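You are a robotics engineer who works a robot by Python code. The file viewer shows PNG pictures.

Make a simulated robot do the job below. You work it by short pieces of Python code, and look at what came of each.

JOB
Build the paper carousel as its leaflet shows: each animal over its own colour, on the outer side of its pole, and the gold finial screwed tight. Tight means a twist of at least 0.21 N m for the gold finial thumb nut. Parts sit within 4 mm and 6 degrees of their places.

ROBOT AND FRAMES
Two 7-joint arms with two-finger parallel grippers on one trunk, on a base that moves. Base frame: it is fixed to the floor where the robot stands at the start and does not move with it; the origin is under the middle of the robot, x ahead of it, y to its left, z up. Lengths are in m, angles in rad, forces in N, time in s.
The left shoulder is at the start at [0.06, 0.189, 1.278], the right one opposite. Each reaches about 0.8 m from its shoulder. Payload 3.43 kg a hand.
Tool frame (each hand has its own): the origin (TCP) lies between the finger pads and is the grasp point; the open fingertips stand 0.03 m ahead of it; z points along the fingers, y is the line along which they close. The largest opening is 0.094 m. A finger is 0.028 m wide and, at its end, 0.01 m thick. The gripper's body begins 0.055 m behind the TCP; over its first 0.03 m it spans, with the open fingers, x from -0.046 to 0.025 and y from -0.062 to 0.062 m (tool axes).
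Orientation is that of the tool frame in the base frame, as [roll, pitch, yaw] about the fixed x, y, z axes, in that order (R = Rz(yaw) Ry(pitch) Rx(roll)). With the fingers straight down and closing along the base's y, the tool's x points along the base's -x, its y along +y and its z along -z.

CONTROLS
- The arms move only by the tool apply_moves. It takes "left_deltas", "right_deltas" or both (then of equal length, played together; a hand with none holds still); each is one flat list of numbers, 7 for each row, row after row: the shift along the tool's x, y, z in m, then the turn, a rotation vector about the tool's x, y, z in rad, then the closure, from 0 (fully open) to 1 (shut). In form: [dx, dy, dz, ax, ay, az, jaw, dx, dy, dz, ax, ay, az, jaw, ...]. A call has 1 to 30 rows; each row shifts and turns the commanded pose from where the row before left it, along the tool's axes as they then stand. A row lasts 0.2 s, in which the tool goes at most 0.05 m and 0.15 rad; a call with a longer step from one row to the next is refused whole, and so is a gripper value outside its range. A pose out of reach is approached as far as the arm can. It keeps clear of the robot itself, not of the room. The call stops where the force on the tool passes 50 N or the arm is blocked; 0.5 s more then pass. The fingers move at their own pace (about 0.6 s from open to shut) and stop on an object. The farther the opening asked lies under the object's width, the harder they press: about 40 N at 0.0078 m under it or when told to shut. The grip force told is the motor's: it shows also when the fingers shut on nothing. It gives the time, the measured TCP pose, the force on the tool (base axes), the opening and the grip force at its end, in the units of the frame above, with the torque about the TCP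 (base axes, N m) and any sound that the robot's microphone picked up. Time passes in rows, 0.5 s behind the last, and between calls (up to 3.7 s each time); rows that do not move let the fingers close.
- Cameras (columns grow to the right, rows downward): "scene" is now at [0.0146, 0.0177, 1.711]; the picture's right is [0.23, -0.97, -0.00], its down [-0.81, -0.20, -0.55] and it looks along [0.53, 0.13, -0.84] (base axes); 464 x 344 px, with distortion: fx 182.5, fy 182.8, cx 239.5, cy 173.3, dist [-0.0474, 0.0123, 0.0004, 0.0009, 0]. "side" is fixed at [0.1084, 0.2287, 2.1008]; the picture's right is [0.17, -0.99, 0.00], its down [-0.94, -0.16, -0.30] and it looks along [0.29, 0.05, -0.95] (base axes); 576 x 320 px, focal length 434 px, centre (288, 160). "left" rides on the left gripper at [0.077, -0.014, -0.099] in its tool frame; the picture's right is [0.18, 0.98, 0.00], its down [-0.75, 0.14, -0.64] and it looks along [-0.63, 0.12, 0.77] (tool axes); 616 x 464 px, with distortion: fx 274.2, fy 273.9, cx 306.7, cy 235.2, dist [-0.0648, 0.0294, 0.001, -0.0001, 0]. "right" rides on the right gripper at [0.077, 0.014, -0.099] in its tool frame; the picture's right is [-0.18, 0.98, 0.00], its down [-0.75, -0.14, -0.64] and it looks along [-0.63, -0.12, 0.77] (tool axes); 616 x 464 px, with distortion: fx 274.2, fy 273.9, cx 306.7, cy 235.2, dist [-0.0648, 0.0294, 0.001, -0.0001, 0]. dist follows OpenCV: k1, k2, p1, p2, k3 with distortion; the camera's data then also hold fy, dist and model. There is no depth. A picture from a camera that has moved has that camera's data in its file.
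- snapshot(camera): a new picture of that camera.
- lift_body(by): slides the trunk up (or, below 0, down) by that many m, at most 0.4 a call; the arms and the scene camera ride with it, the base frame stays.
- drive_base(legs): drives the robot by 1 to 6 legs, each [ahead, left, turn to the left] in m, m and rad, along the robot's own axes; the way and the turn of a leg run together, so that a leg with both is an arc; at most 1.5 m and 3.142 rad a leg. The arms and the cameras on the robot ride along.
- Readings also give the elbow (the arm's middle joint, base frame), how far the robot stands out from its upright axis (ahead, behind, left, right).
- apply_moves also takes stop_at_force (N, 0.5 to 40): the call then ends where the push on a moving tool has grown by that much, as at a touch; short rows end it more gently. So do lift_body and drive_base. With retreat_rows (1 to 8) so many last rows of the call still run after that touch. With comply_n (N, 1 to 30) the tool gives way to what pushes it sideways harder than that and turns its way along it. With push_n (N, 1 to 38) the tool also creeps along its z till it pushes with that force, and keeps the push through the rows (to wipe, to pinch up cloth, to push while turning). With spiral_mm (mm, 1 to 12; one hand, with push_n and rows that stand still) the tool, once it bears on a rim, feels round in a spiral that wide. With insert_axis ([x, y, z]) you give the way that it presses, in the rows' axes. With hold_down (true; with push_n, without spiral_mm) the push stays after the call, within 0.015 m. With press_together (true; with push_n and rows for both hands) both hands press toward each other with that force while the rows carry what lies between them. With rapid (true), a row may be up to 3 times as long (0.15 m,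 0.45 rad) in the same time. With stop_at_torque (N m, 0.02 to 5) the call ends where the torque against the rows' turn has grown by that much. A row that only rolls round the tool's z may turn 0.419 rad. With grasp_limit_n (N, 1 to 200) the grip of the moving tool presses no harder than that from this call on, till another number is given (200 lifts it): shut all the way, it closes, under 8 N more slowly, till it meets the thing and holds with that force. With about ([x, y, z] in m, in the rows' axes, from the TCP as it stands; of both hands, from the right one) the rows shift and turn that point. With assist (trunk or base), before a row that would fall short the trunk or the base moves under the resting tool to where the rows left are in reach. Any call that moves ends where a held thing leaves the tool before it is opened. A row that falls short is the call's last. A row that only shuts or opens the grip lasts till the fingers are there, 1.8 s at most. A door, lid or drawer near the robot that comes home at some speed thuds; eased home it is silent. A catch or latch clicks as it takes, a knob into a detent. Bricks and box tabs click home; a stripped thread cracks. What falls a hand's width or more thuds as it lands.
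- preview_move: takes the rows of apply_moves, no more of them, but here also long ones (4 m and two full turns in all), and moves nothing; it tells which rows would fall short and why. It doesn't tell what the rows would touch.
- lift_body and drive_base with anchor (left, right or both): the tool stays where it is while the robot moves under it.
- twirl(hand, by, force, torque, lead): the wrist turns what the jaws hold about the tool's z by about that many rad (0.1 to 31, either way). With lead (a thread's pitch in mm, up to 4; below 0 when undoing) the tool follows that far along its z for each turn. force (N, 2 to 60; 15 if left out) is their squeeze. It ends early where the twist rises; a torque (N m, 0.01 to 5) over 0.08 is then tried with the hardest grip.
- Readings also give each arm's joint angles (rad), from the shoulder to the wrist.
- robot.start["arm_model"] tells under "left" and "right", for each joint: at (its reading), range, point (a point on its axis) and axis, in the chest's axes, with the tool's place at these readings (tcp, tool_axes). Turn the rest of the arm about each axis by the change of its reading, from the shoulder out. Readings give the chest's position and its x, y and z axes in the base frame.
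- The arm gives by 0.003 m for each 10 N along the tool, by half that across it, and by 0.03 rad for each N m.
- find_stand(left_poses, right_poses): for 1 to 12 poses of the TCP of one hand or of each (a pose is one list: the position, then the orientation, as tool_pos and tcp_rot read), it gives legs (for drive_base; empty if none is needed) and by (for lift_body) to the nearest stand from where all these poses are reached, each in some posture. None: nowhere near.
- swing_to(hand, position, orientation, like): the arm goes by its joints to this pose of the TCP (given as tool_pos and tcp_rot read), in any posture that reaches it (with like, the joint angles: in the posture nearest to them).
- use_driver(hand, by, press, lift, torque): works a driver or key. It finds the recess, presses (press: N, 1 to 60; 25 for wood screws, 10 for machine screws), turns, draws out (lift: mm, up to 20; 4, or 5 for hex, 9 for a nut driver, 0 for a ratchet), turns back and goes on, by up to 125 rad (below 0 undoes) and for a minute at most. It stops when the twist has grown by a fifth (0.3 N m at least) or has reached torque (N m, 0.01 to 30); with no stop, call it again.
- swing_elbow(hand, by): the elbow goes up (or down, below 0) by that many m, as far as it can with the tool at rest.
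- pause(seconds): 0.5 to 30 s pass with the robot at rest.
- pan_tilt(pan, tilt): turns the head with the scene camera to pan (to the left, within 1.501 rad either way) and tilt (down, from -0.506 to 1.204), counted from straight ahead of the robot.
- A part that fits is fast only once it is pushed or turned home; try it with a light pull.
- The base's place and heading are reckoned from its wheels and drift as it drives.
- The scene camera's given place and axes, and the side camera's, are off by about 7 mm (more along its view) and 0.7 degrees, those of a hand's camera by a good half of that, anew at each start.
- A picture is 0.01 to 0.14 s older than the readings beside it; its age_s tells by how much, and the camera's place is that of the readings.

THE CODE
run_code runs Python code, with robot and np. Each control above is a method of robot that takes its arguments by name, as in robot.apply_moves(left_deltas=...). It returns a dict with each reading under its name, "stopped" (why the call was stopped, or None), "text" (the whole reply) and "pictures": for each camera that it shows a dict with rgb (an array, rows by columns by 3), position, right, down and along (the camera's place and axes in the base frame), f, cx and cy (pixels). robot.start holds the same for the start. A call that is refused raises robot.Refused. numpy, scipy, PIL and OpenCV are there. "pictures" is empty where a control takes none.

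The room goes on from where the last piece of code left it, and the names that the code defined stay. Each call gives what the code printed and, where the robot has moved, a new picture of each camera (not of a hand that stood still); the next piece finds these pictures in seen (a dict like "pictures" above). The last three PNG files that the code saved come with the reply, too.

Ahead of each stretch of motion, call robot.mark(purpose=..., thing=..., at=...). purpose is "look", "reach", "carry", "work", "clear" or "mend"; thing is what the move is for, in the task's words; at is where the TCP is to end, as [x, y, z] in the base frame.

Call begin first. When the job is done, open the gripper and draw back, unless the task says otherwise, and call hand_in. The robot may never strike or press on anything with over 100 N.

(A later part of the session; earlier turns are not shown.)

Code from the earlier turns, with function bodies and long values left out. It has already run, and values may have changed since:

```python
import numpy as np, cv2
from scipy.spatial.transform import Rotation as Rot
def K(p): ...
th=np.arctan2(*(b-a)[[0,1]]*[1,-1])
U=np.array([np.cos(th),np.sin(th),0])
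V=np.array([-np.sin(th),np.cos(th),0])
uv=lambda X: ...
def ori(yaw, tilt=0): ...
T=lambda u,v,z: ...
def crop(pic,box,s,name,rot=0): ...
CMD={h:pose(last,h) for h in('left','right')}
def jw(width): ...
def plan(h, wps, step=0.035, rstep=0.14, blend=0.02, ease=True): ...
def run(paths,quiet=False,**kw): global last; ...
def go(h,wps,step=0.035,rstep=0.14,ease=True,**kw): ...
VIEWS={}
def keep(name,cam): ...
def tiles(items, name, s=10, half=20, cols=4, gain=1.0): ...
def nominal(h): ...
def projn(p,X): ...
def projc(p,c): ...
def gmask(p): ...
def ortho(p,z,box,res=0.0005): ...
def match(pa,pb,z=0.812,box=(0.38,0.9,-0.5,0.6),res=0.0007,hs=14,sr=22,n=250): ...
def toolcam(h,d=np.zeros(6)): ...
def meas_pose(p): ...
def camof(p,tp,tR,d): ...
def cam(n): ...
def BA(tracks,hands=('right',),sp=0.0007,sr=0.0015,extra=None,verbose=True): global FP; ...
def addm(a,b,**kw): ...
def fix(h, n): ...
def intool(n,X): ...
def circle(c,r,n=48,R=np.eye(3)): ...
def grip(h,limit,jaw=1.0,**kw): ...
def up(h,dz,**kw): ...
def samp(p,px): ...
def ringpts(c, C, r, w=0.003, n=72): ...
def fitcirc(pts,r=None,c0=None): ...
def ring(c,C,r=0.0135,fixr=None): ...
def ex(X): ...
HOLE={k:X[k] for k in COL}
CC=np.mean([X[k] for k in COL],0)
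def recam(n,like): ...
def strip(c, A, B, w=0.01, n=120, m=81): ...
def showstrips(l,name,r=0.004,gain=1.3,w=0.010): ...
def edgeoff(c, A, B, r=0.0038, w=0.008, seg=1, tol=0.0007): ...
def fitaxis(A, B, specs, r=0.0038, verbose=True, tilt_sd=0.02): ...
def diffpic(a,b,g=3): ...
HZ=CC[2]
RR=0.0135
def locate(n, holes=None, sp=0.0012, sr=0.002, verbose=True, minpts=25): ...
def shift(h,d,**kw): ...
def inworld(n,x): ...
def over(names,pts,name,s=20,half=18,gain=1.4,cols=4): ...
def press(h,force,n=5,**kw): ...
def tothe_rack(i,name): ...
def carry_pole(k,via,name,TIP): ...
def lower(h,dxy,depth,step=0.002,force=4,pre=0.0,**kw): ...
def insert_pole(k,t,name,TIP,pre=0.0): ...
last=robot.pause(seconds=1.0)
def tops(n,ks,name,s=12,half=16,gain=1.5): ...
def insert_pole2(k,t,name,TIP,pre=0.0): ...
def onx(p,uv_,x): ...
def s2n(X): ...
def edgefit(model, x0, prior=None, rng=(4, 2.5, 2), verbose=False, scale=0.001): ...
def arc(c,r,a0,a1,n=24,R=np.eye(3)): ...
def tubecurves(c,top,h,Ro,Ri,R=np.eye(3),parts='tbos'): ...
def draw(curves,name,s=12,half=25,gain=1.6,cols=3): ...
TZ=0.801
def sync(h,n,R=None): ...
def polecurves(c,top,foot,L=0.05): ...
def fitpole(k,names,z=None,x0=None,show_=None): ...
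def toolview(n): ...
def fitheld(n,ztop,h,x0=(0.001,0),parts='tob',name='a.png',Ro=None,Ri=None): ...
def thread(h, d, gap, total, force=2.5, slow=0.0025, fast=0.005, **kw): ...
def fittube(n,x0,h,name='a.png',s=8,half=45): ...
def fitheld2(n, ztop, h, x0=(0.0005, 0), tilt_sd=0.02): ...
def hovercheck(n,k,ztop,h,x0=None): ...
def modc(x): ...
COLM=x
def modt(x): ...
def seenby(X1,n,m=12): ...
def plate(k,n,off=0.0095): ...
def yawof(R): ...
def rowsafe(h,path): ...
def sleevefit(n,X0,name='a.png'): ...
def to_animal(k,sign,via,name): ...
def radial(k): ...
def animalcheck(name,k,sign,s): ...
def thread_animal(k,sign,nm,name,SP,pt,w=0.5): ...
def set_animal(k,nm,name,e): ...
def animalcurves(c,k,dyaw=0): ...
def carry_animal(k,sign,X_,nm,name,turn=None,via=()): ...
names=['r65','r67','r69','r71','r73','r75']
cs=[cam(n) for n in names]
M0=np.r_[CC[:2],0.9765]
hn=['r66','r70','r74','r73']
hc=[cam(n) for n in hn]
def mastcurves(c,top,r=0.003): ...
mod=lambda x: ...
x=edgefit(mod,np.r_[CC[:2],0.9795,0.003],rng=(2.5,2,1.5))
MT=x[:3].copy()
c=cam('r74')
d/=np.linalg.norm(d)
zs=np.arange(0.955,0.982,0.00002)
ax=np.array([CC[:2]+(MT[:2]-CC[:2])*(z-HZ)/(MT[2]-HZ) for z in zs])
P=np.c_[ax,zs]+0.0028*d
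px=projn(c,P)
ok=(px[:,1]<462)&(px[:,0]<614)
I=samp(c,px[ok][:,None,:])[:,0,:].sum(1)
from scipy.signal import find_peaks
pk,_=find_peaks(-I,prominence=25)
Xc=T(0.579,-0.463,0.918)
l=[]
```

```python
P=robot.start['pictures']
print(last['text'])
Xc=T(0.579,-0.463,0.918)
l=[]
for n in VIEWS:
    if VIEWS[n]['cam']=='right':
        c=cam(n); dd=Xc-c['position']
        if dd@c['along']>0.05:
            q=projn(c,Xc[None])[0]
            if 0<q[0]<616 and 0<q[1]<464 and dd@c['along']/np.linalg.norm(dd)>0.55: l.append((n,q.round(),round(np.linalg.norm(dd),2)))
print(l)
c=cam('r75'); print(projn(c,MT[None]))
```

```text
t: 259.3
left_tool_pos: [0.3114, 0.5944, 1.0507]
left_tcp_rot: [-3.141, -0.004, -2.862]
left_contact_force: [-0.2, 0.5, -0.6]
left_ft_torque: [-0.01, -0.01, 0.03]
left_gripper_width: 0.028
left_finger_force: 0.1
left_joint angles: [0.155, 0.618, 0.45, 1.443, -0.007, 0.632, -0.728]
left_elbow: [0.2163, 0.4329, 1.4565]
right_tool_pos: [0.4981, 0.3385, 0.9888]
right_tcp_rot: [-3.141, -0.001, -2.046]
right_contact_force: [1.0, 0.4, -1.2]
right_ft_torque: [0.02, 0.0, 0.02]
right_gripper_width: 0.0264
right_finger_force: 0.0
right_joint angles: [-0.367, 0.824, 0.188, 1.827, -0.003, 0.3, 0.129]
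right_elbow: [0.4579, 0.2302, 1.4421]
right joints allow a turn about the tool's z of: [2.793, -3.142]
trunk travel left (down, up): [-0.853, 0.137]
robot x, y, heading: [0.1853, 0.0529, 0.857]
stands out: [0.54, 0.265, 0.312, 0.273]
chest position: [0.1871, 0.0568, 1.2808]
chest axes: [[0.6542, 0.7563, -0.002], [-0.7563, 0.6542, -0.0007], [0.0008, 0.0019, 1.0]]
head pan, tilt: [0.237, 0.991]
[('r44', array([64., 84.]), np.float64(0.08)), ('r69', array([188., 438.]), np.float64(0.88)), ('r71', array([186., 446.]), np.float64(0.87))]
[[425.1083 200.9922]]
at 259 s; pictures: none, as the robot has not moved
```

```python
crop(VIEWS['r44'],(0,0,616,464),2,'a.png'); print(uv(meas_pose(VIEWS['r44'])[0]),np.degrees(yawof(meas_pose(VIEWS['r44'])[1])-th))
crop(P['scene'],(0,0,464,344),3,'b.png'); crop(P['side'],(0,0,576,320),2,'c.png'); print(robot.start['text'][:1500] if 'text' in robot.start else robot.start.keys())
```

```text
[ 0.6594 -0.4494  0.8846] -12.83404363061137
t: 0.0
left_tool_pos: [0.296, 0.3741, 1.1484]
left_tcp_rot: [-3.141, -0.002, 3.141]
left_contact_force: [0.3, -0.2, -0.3]
left_ft_torque: [-0.01, -0.03, -0.01]
left_gripper_width: 0.0941
left_finger_force: 0.0
left_joint angles: [0.672, 0.005, 0.545, 1.972, 0.0, 0.62, -0.672]
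left_elbow: [0.1486, 0.2612, 1.5556]
right_tool_pos: [0.3994, -0.3033, 1.071]
right_tcp_rot: [-3.141, -0.001, -3.142]
right_contact_force: [0.1, -0.1, 0.3]
right_ft_torque: [-0.01, -0.01, 0.02]
right_gripper_width: 0.094
right_finger_force: 0.1
right_joint angles: [0.323, 0.456, 0.353, 1.885, 0.0, 0.449, -0.323]
right_elbow: [0.2572, -0.257, 1.5056]
trunk travel left (down, up): [-0.85, 0.14]
robot x, y, heading: [-0.0022, -0.0033, 0.001]
stands out: [0.451, 0.23, 0.437, 0.364]
chest position: [0.0013, -0.0002, 1.2773]
chest axes: [[1.0, 0.0, -0.0012], [0.0, 1.0, -0.0001], [0.0012, 0.0001, 1.0]]
head pan, tilt: [0.237, 0.991]
at 259 s; pictures: a.png, b.png, c.png
```

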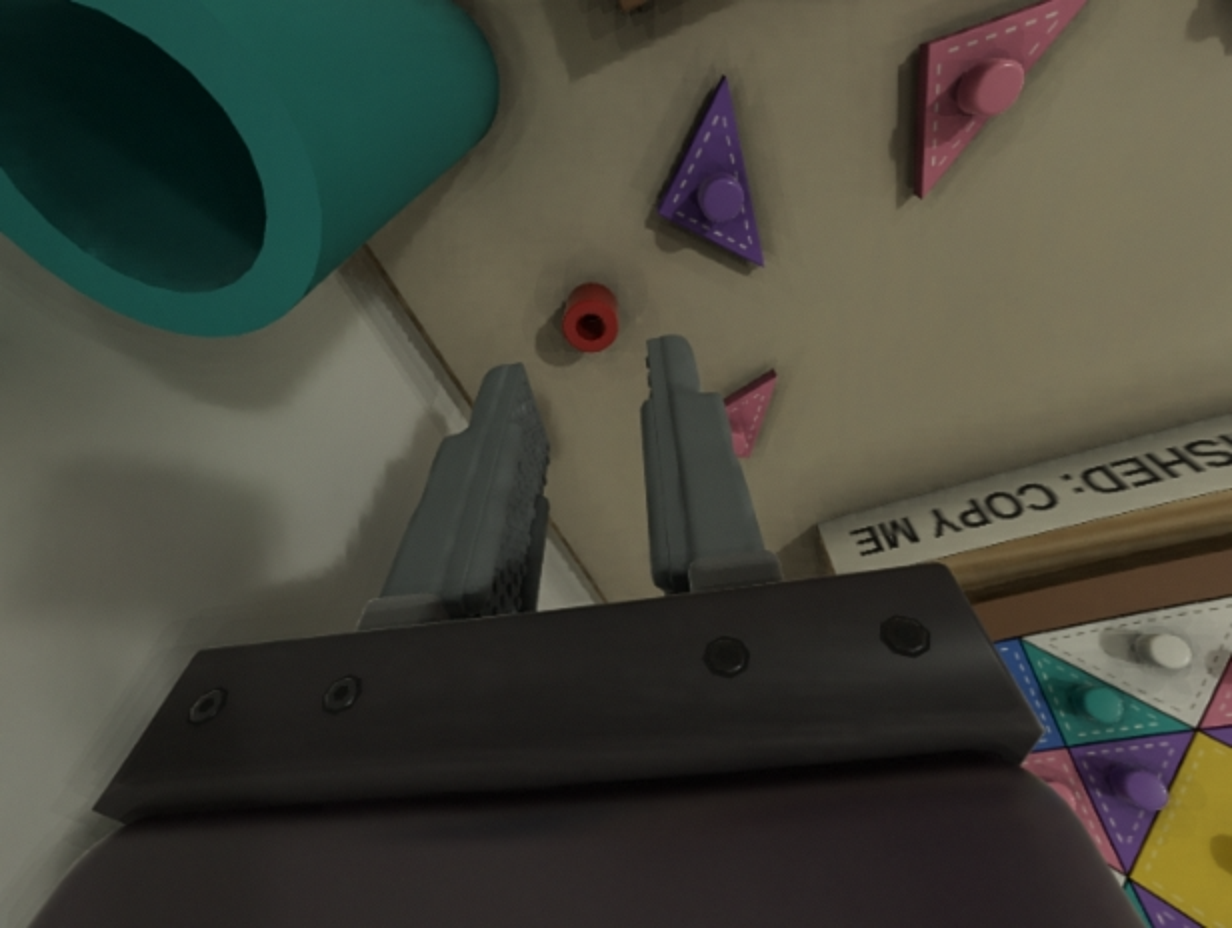

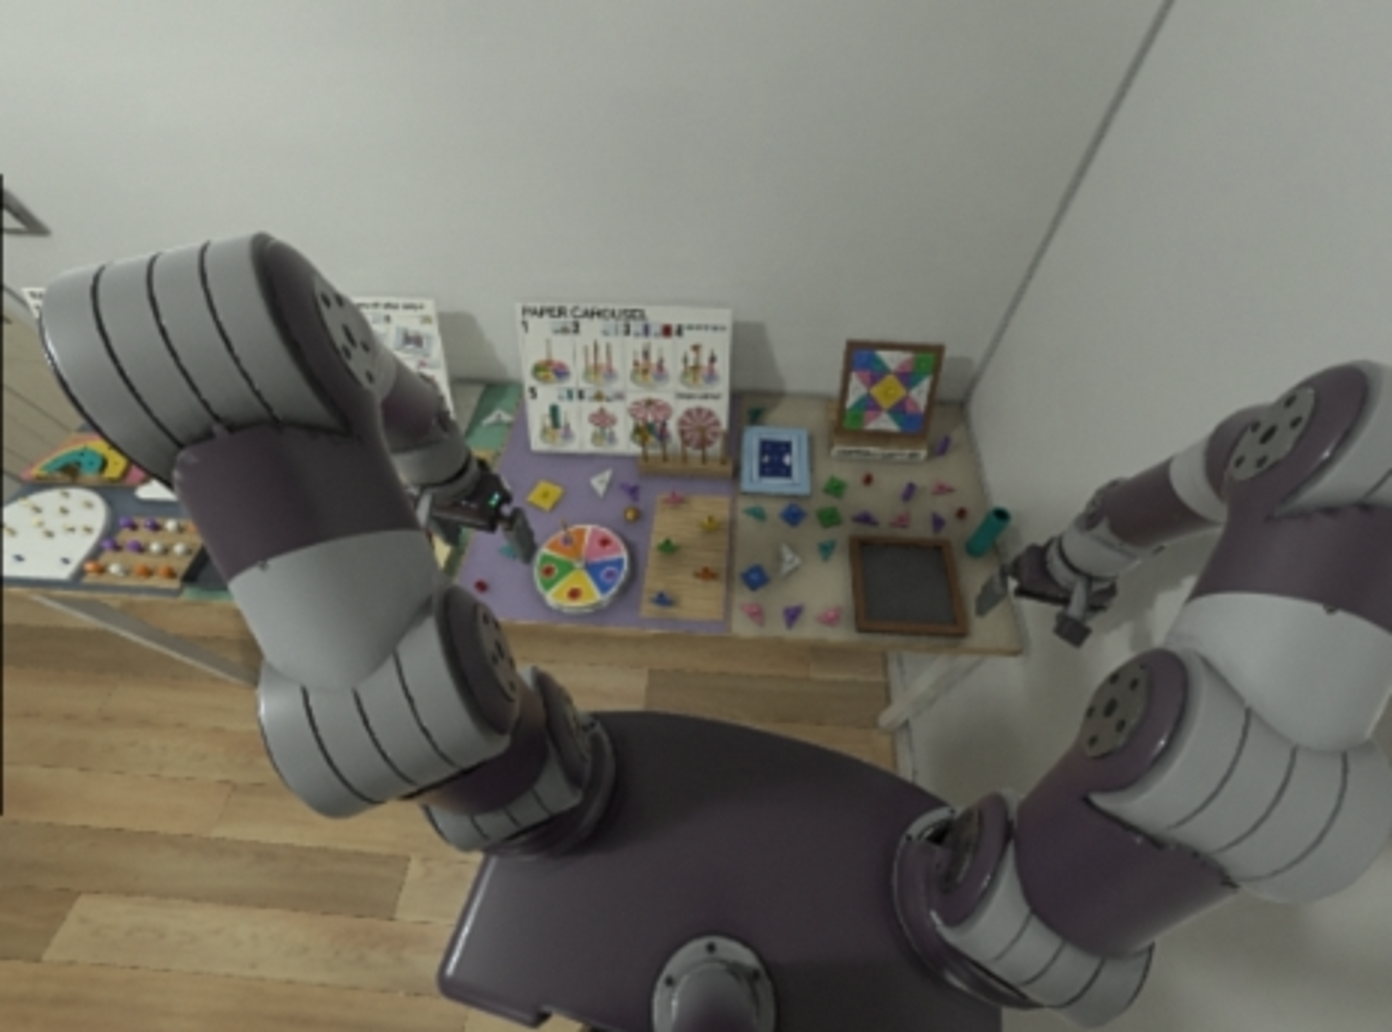

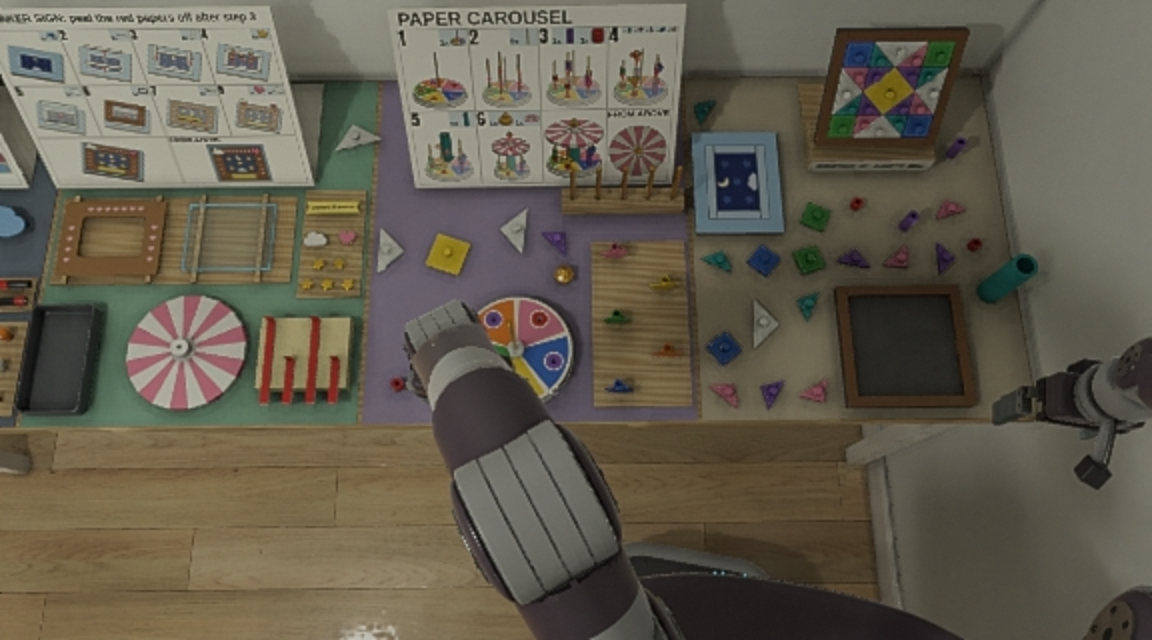

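```python
sync('right','r75')
Rc=ori(th-np.radians(82),np.radians(15)); Ctop=COLM[:3].copy()
gC=Ctop-[0,0,0.019]-0.011*Rc[:,2]
pre=gC-0.045*Rc[:,2]
print(uv(gC),uv(pre))
path=plan('right',[(T(0.56,0.19,1.0),ori(th+0.75,0.03),jw(0.03)),(T(0.575,-0.10,1.01),ori(th-0.35,0.15),jw(0.045)),(T(0.575,-0.37,0.99),ori(th-1.3,0.25),jw(0.06)),(pre,Rc,jw(0.06))],0.04)
print(len(path),rowsafe('right',path+[(gC,Rc,jw(0.06))]))
if rowsafe('right',path):
    robot.mark(purpose='reach',thing='teal column',at=gC.tolist())
    run({'right':path}); keep('r76','right'); c=cam('r76')
    mod=lambda x:tubecurves(c,np.r_[x[:2],TZ+x[2]],x[2],x[3],x[4])
    x=edgefit(mod,np.r_[Ctop[:2],0.117,0.0187,0.013],rng=(7,4,2.5,2)); print(uv(np.r_[x[:2],0]),x[2:]); draw(mod(x),'a.png',s=5,half=100); COL2=x
```

```text
[ 0.5788 -0.46    0.9095] [ 0.5772 -0.4485  0.9529]
20 True
right uvz [ 0.5807 -0.4498  0.9524] err [ 3.7 -0.7 -0.5] fkerr [ 2.5 -1.7 -1.2] rerr [ 0.004  0.005 -0.005] F [-0.1, -0.6, 0.1] T [-0.02, 0.06, -0.02] w 0.0597 g 0.0 chest [0.1878, 0.0533, 1.281]
["right joints allow a turn about the tool's z of: [2.269, -5.411]"]
[ 0.5798 -0.4635  0.    ] [0.1174 0.0189 0.0131]
at 264 s; pictures: scene, right, side, a.png
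```

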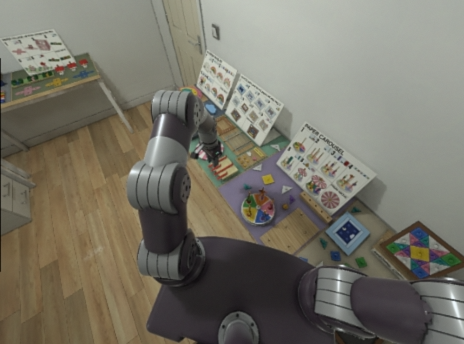

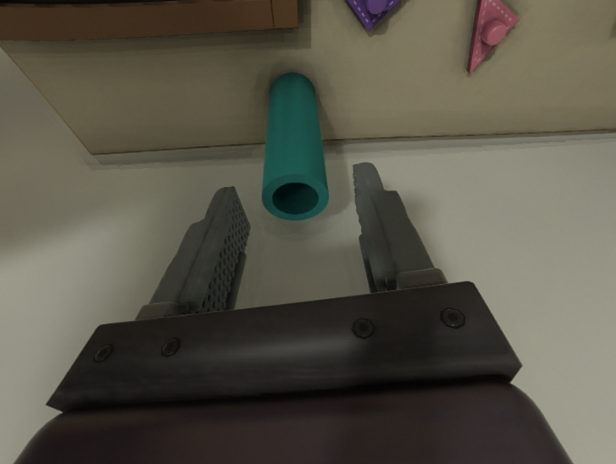

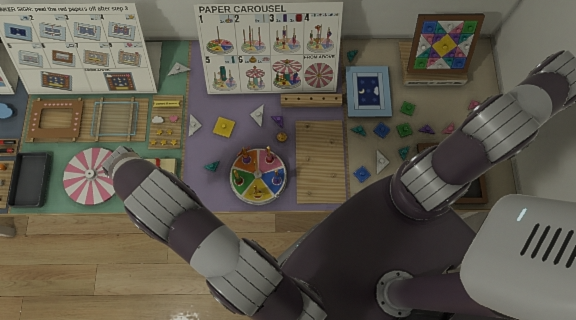

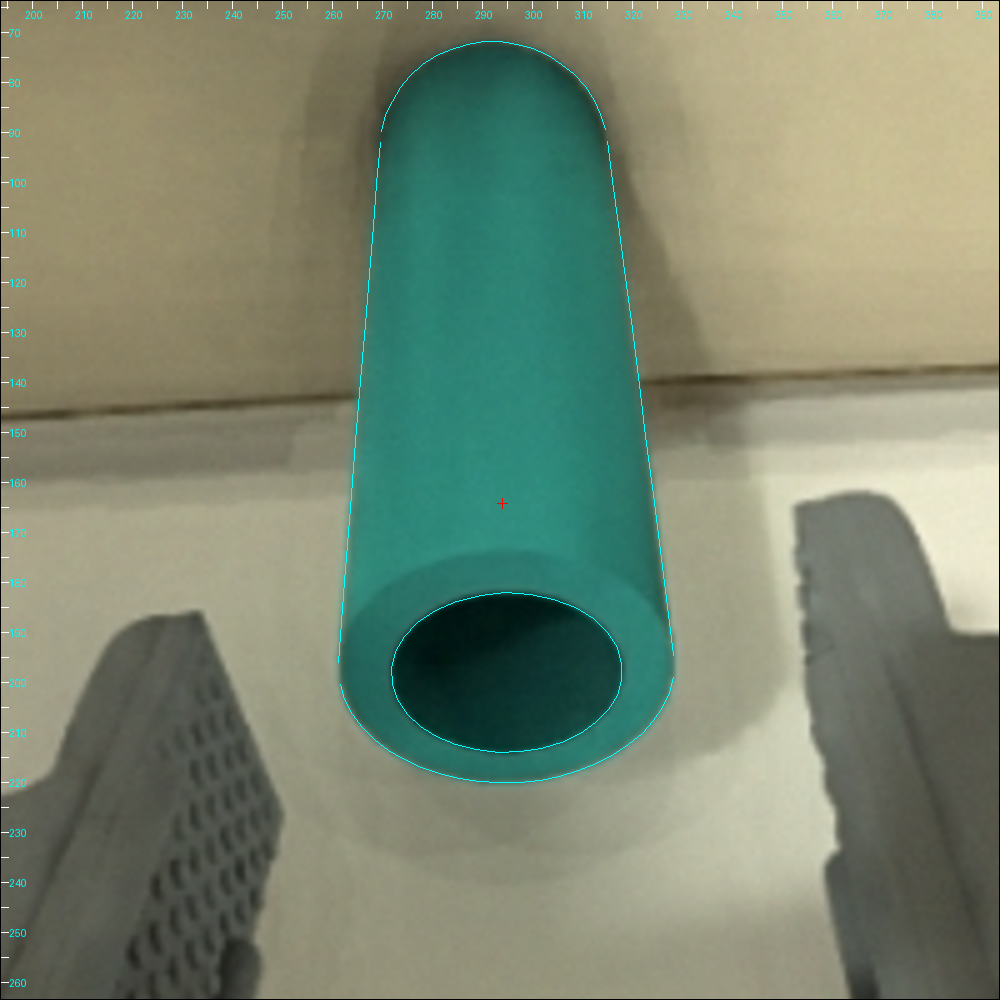

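```python
CH,CO,CI=0.1174,0.019,0.0131
Ctop=np.r_[COL2[:2],TZ+CH]; sync('right','r76')
gC=Ctop-[0,0,0.019]-0.011*Rc[:,2]
go('right',[(gC,Rc)],step=0.012,stop_at_force=6)
keep('r77','right'); c=cam('r77')
mod=lambda x:tubecurves(c,np.r_[x[:2],TZ+CH],CH,CO,CI,parts='tbs')
x=edgefit(mod,Ctop[:2],rng=(5,3,2)); draw(mod(x),'a.png',s=4,half=120); Ctop=np.r_[x,TZ+CH]
print(intool('r77',Ctop),intool('r77',Ctop-[0,0,0.019]),intool('r77',Ctop-[0,0,CH]))
```

```text
right uvz [ 0.5778 -0.4603  0.9076] err [-1.7  0.1 -2.4] fkerr [-1.8 -0.7 -1.6] rerr [ 0.002  0.004 -0.003] F [0.5, -0.2, 0.0] T [0.02, -0.01, -0.03] w 0.0597 g 0.0 chest [0.1878, 0.0533, 1.281]
["right joints allow a turn about the tool's z of: [2.269, -5.585]"]
[-0.0043  0.0007 -0.0093] [0.0005 0.0007 0.0091] [0.0257 0.0011 0.1042]
at 267 s; pictures: scene, right, side, a.png
```

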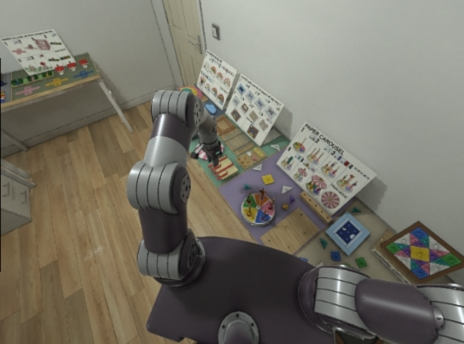

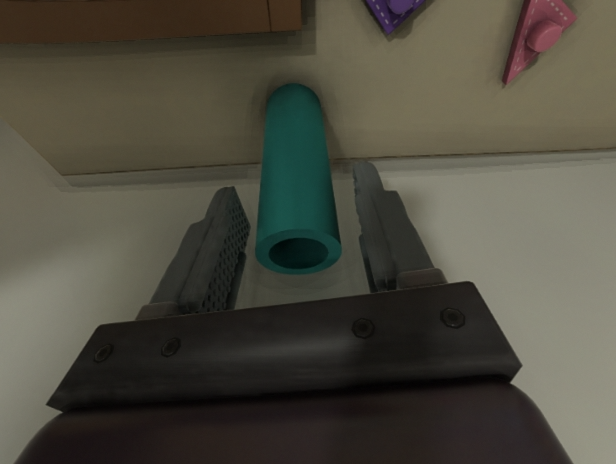

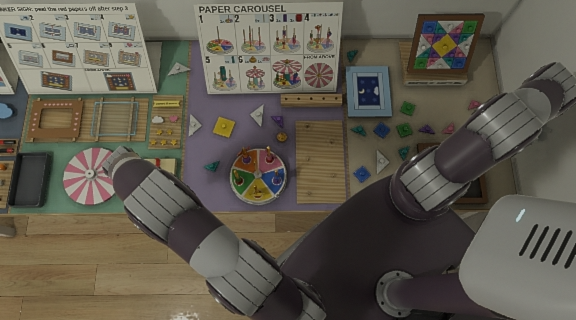

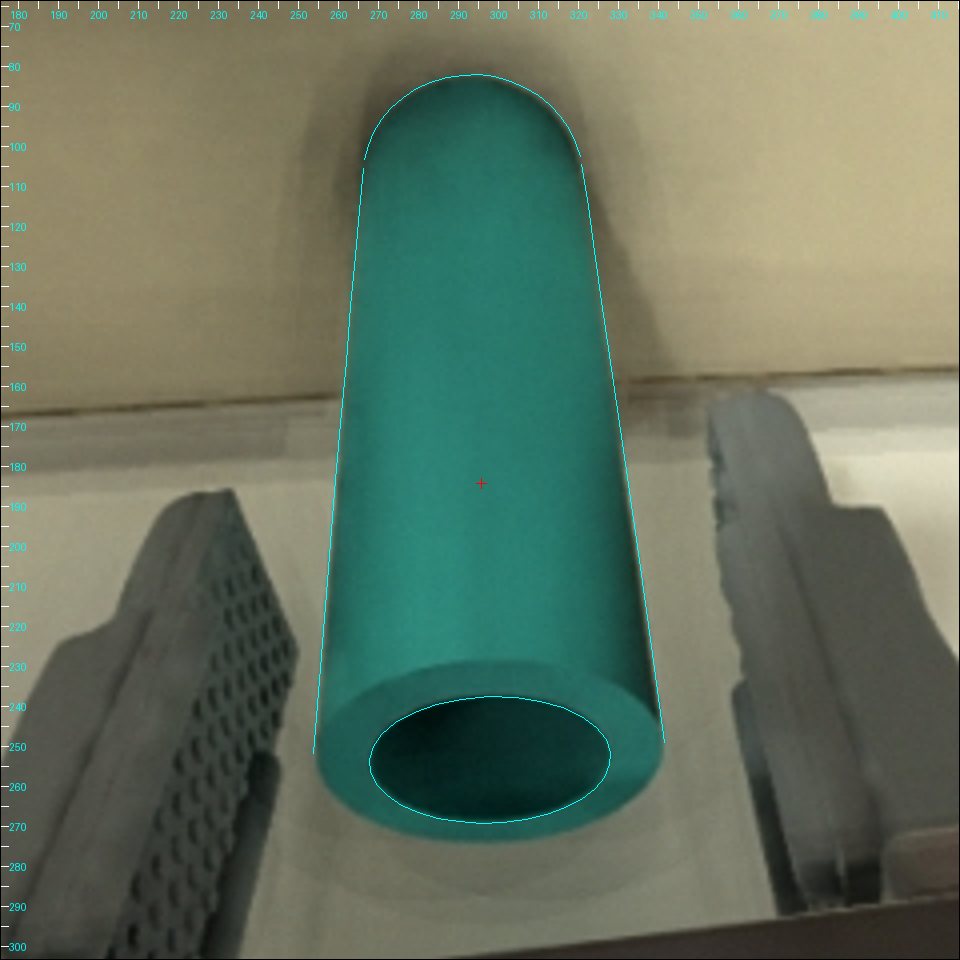

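```python
sync('right','r77'); p,R=CMD['right']
CB=intool('r77',Ctop-[0,0,CH]); CB[1]=0.0003
tl=np.radians(15); Rp=ori(th+np.radians(40),tl); g=MT+[0,0,0.014]-Rp@CB; print(uv(g))
grip('right',14,quiet=True); print('width',last['right_gripper_width'],last['right_finger_force'],last['right_contact_force'])
w=[(p+[0,0,0.03]+0.004*V,R),(T(0.575,-0.38,1.0),ori(th-1.25,tl)),(T(0.565,-0.10,1.08),ori(th-0.4,tl)),(T(0.53,0.18,1.115),ori(th+0.45,tl)),(g+[0,0,0.008]-0.02*V,ori(th+0.66,tl)),(g,Rp)]
path=plan('right',w,0.035)
if rowsafe('right',path+[(g-[0,0,0.165],Rp,1.0)]):
    robot.mark(purpose='carry',thing='teal column',at=(np.r_[CC[:2],HZ]-Rp@CB).tolist())
    run({'right':path}); keep('r78','right'); keep('l78','left')
```

```text
[0.5    0.2809 1.1006]
width 0.0392 10.8 [0.6, 0.5, 0.6]
right hand would fall short: row 13, 14, 15, 16, 17, 18, 19, 20, 21, 22, 23, 24, 25, 26 (row 13: the arm would meet the robot's body; short by 0.029 m and 0.087 rad; another posture of the arm reaches the last pose; with assist the robot looks for a place from which the rows are in reach)
at 269 s; pictures: scene, right, side
```

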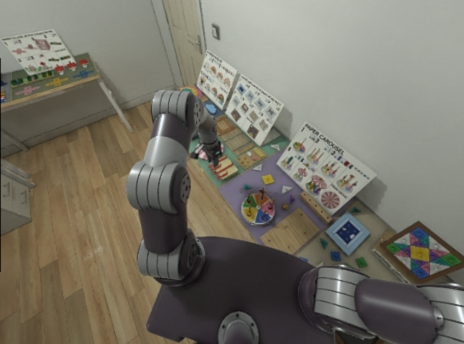

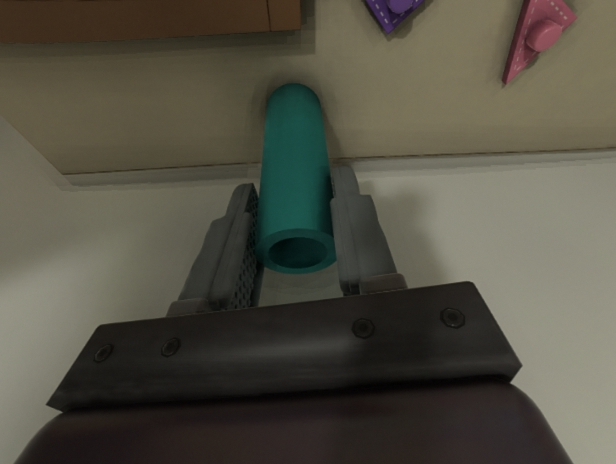

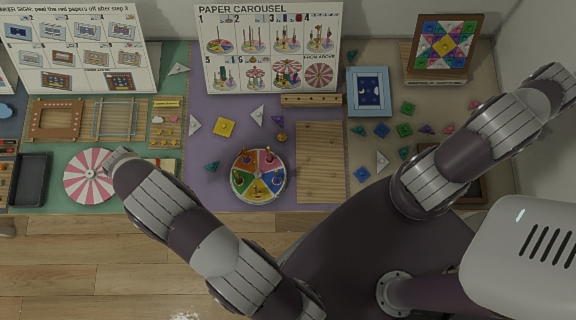

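```python
w=[(p+[0,0,0.03]+0.004*V,R),(T(0.605,-0.38,0.985),ori(th-1.25,tl)),(T(0.655,-0.22,1.01),ori(th-0.8,tl)),(T(0.66,-0.05,1.04),ori(th-0.3,tl)),(T(0.62,0.11,1.085),ori(th+0.2,tl)),(T(0.545,0.23,1.112),ori(th+0.55,tl)),(g+[0,0,0.008]-0.012*V+0.01*U,ori(th+0.67,tl)),(g,Rp)]
path=plan('right',w,0.035); print(len(path))
if rowsafe('right',path+[(g-[0,0,0.165],Rp,1.0)]):
    robot.mark(purpose='carry',thing='teal column',at=(np.r_[CC[:2],HZ]-Rp@CB).tolist())
    run({'right':path}); keep('r78','right'); keep('l78','left')
```

```text
26
right uvz [0.5023 0.2828 1.1027] err [1.9 2.2 2.1] fkerr [-0.4  1.7  3.1] rerr [ 0.002 -0.002 -0.002] F [-0.2, 0.3, -0.4] T [0.01, -0.04, -0.04] w 0.0392 g 11.8 chest [0.1869, 0.0564, 1.2824]
["right joints allow a turn about the tool's z of: [2.094, -4.014]"]
at 274 s; pictures: scene, right, side
```

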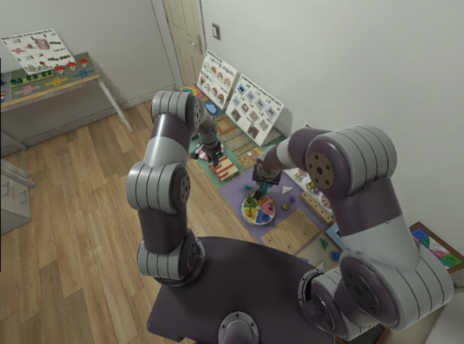

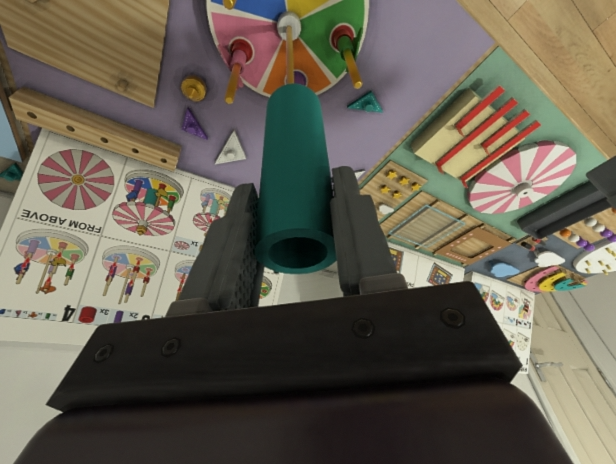

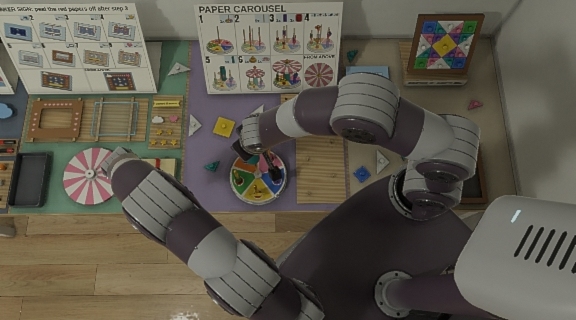

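```python
locate('r78')
R77=meas_pose(VIEWS['r77'])[1]; RC0=R77.T   # column axes in the tool frame
def colfit(n,x0=None):
    t=toolview(n)
    def pose_(x):
        Rr=Rot.from_rotvec([x[3]*10,x[4]*10,0]).as_matrix()@RC0; return x[:3],Rr
    def mod(x):
        top,Rr=pose_(x); out=tubecurves(t,top,CH,CO,CI,Rr,'tb')
        out+=[(t,X1[:6]) for _,X1 in tubecurves(t,top,CH,CO,CI,Rr,'s')]
        d=Rr.T@(t['position']-top); a=np.arctan2(d[1],d[0]); out.append((t,arc(top,CO,a+2.2,a+2*np.pi-2.2,16,Rr)))
        return out
    x0=np.r_[intool('r77',Ctop)*[1,0,1],0,0] if x0 is None else x0
    x=edgefit(mod,x0,rng=(4,2.5,2),prior=lambda x:np.r_[(x[:3]-x0[:3])/0.0007,(x[3:]-x0[3:])/0.001])
    top,Rr=pose_(x); return x,top,top-CH*Rr[:,2],mod(x)
xc,ct,CBm,cv_=colfit('r78'); print(xc,ct,CBm,'expected',CB)
c=cam('r78'); B=inworld('r78',CBm); Tp=inworld('r78',ct); print('bottom-mast',uv(B-MT)*1e3,'lean',uv(Tp-B)*1e3)
tiles([(c,(295,140),[projn(t_,X1) for t_,X1 in cv_]+[projn(c,np.array([CC,MT]))]+[projn(c,circle(HOLE[k],RR)) for k in HOLE])],'a.png',s=4,half=140,gain=1.5)
crop(VIEWS['l78'],(0,0,616,464),2,'b.png')
```

```text
r78 corr [-1.  -0.5 -0.1 -0.8  1.   0.3] n 75 med 0.07
[-0.0052  0.0001 -0.0075 -0.0001  0.    ] [-0.0052  0.0001 -0.0075] [0.0248 0.0006 0.106 ] expected [0.0257 0.0003 0.1042]
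bottom-mast [ 1.1374  2.9153 14.8797] lean [ -0.3273  -0.6934 117.3975]
at 274 s; pictures: a.png, b.png
```

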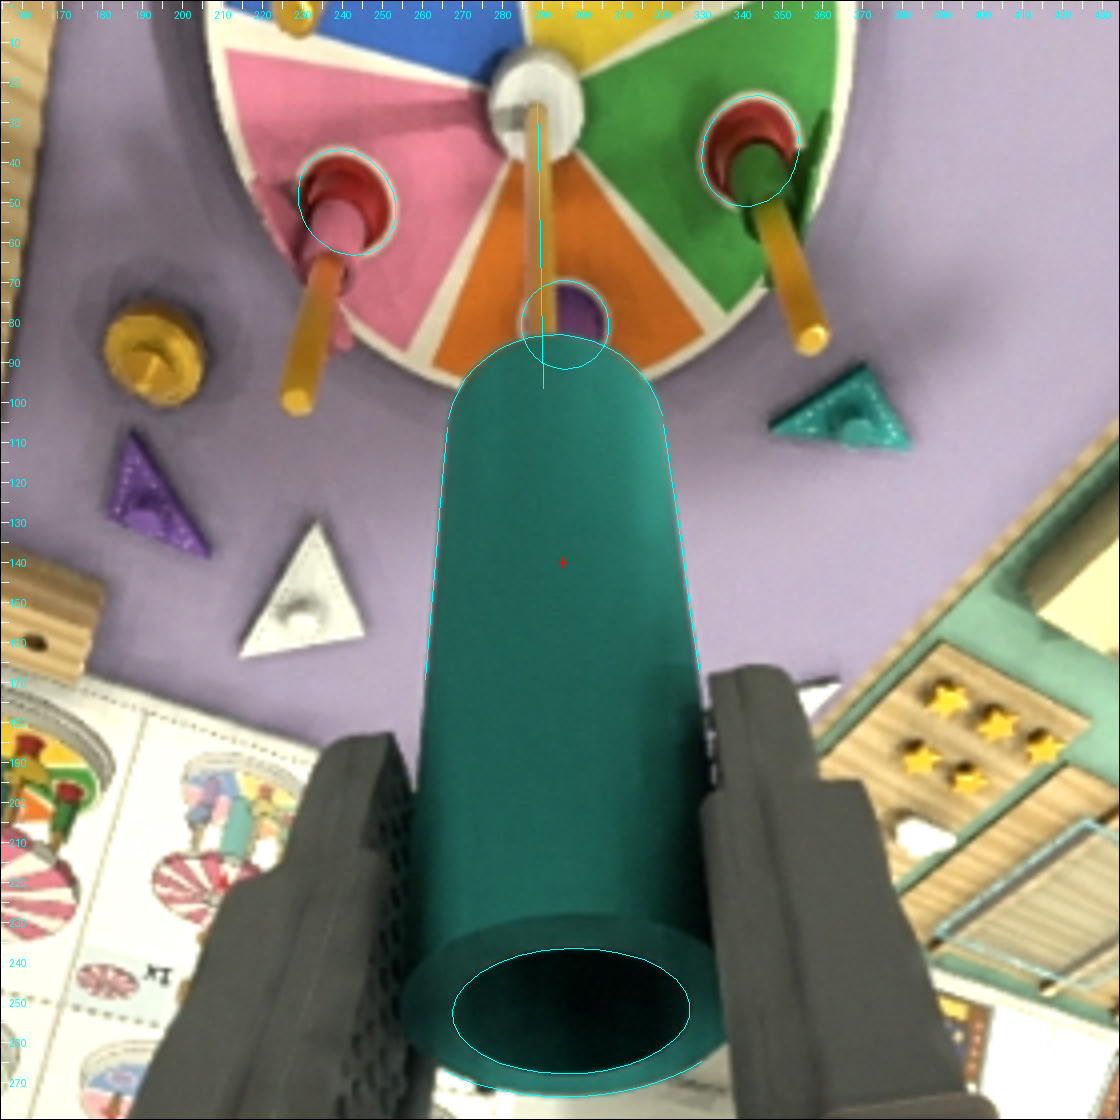

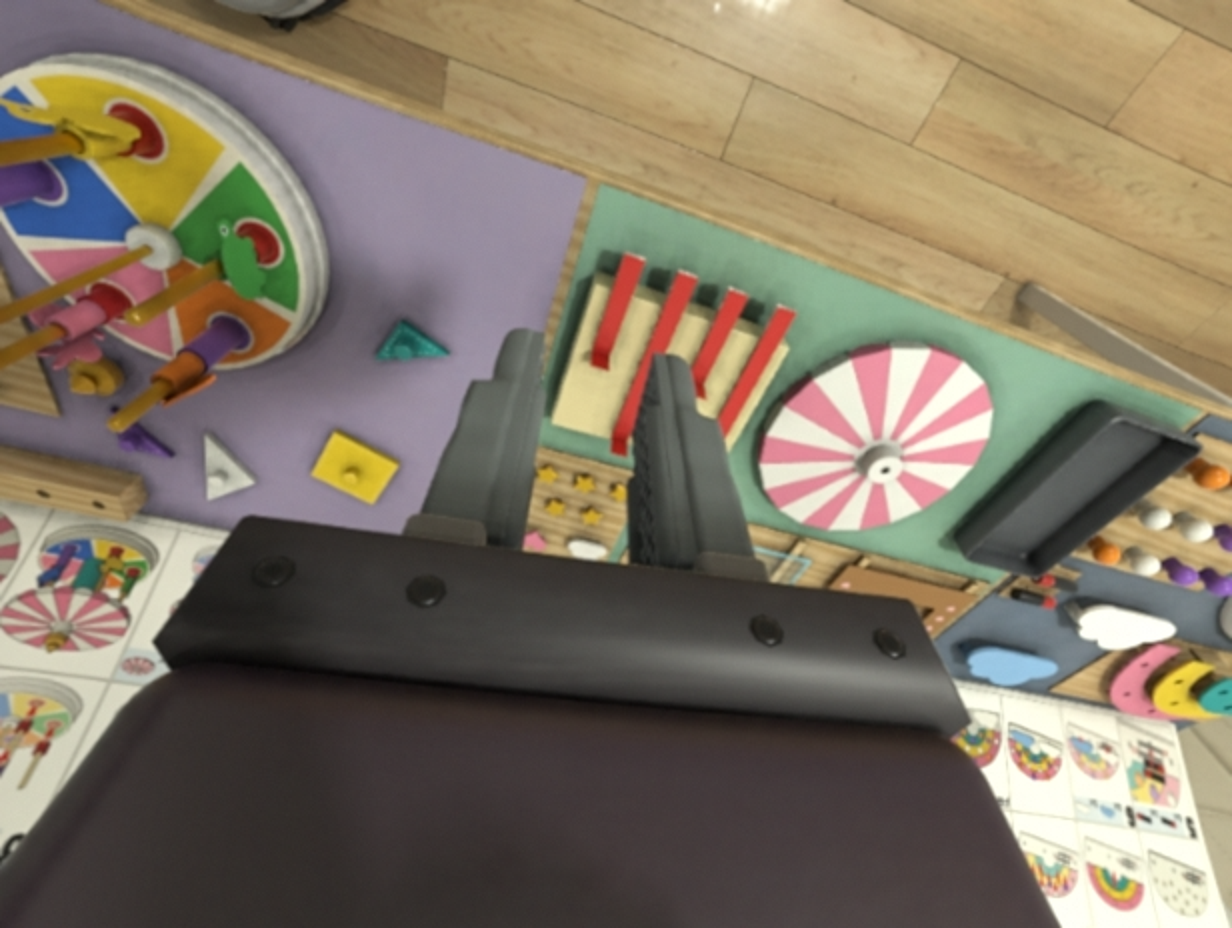

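```python
sync('right','r78'); p,R=CMD['right']; dxy=(CC-B)*[1,1,0]*0.85
go('right',[(p+dxy-[0,0,0.01],),(p+dxy+[0,0,HZ+0.015-B[2]],)],step=0.02)
keep('r79','right'); keep('l79','left'); locate('r79'); locate('l79')
xc,ct,CBm,cv_=colfit('r79',xc); B=inworld('r79',CBm); Tp=inworld('r79',ct); print('bottom-centre',uv(B-CC)*1e3,'lean',uv(Tp-B)*1e3)
c=cam('r79'); cl=cam('l79')
tiles([(c,(295,110),[projn(t_,X1) for t_,X1 in cv_]+[projn(c,circle(CC,0.012))]+[projn(c,circle(HOLE[k],RR)) for k in HOLE])],'a.png',s=5,half=110,gain=1.5)
tiles([(cl,projn(cl,CC[None])[0],[projn(cl,X1) for _,X1 in tubecurves(cl,Tp,CH,CO,CI,parts='bs')]+[projn(cl,circle(CC,0.012))]),(cl,projn(cl,CC[None])[0])],'b.png',s=9,half=40,gain=1.3)
```

```text
right uvz [0.5    0.2799 0.951 ] err [ 0.8 -0.1 -0.5] fkerr [ 0.3 -1.1 -0.3] rerr [ 0.001 -0.002 -0.002] F [0.0, 0.1, -1.7] T [-0.01, 0.01, -0.01] w 0.0392 g 11.8 chest [0.1868, 0.0567, 1.2824]
["right joints allow a turn about the tool's z of: [2.094, -5.934]"]
r79 corr [-0.6 -0.1 -0.4  0.   0.2 -0.9] n 63 med 0.04
l79 corr [-1.7 -1.9  0.5 -1.9  1.2  4.6] n 153 med 0.05
bottom-centre [ 0.0967  0.4917 14.2288] lean [ -0.1913  -0.8614 117.3967]
at 277 s; pictures: scene, right, side, a.png, b.png
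```

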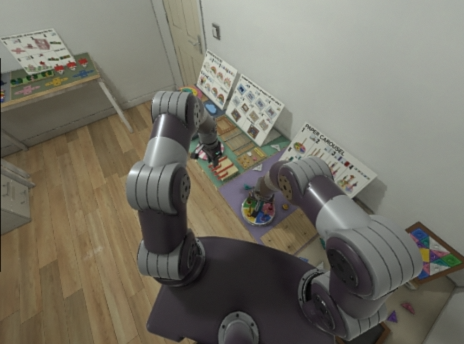

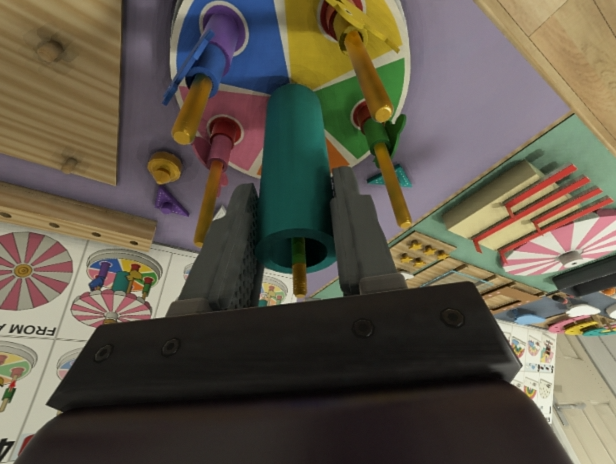

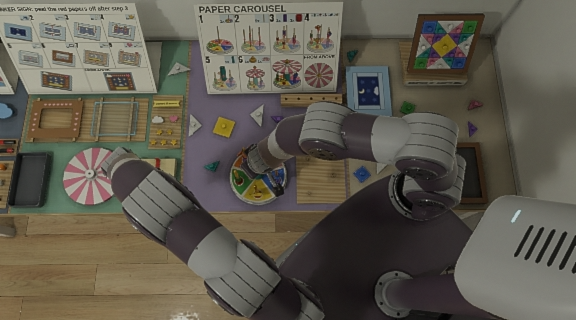

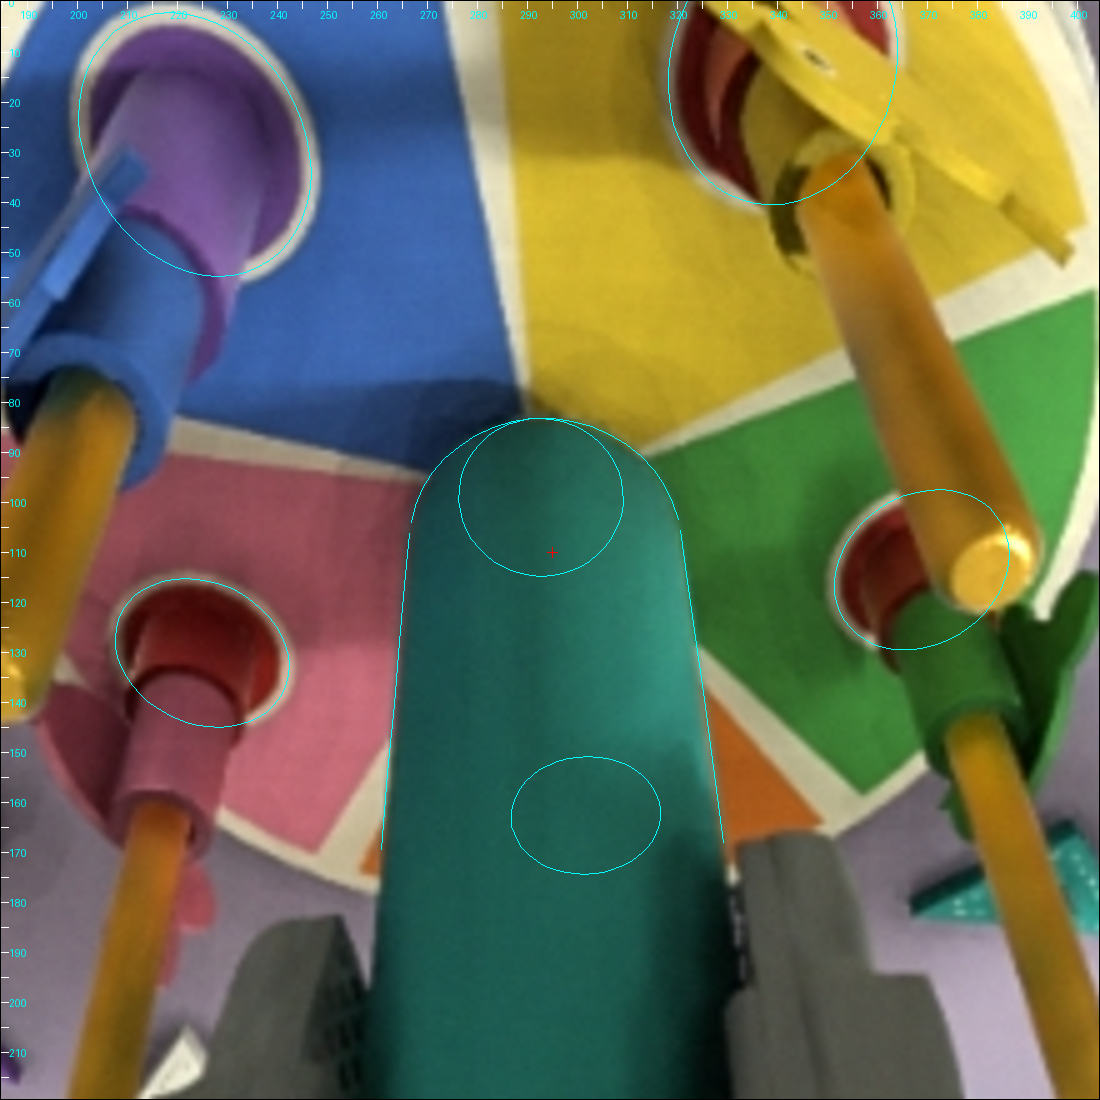

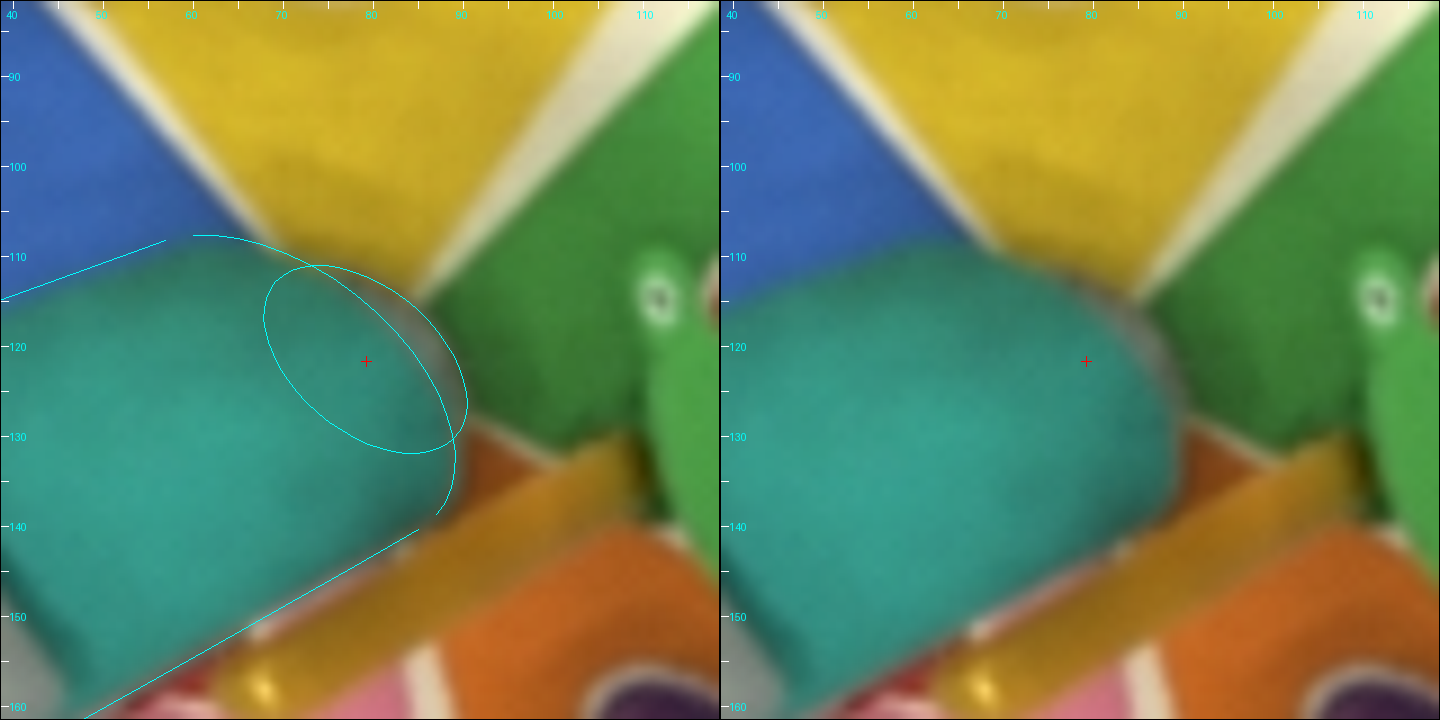

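```python
sync('right','r79')
lower('right',(-0.0001*U-0.0005*V)[:2],0.0165,step=0.002,force=3)
keep('r80','right'); keep('l80','left'); locate('r80'); locate('l80')
xc,ct,CBm,cv_=colfit('r80',xc); B=inworld('r80',CBm); Tp=inworld('r80',ct); print('bottom-centre',uv(B-CC)*1e3,'lean',uv(Tp-B)*1e3)
cl=cam('l80')
tiles([(cl,projn(cl,CC[None])[0],[projn(cl,X1) for _,X1 in tubecurves(cl,CC+[0,0,CH],CH,CO,CI,parts='bs')]),(cl,projn(cl,CC[None])[0])],'b.png',s=9,half=40,gain=1.3)
```

```text
right uvz [0.499  0.2791 0.9364] err [0. 0. 0.] fkerr [-0.4 -0.2  1.1] rerr [0. 0. 0.] F [-0.6, 0.3, -0.3] T [0.0, 0.0, 0.01] w 0.0392 g 11.3 chest [0.1869, 0.0567, 1.2824]
STOPPED stopped in row 9 (right hand): the force on the tool changed by as much as was asked; the commanded pose now lies on the row's line, as far along as the tool got
["right joints allow a turn about the tool's z of: [1.92, -5.934]", "stopped in row 9 (right hand): the force on the tool changed by as much as was asked; the commanded pose now lies on the row's line, as far along as the tool got"]
r80 corr [ 0.9 -0.  -0.6  0.1  0.3 -1.6] n 84 med 0.05
l80 corr [-1.5 -1.9  0.5 -2.1  1.8  4.7] n 165 med 0.05
bottom-centre [ 0.8807 -0.5756 -0.0558] lean [ -0.5871  -0.9117 117.395 ]
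at 280 s; pictures: scene, right, side, b.png
```

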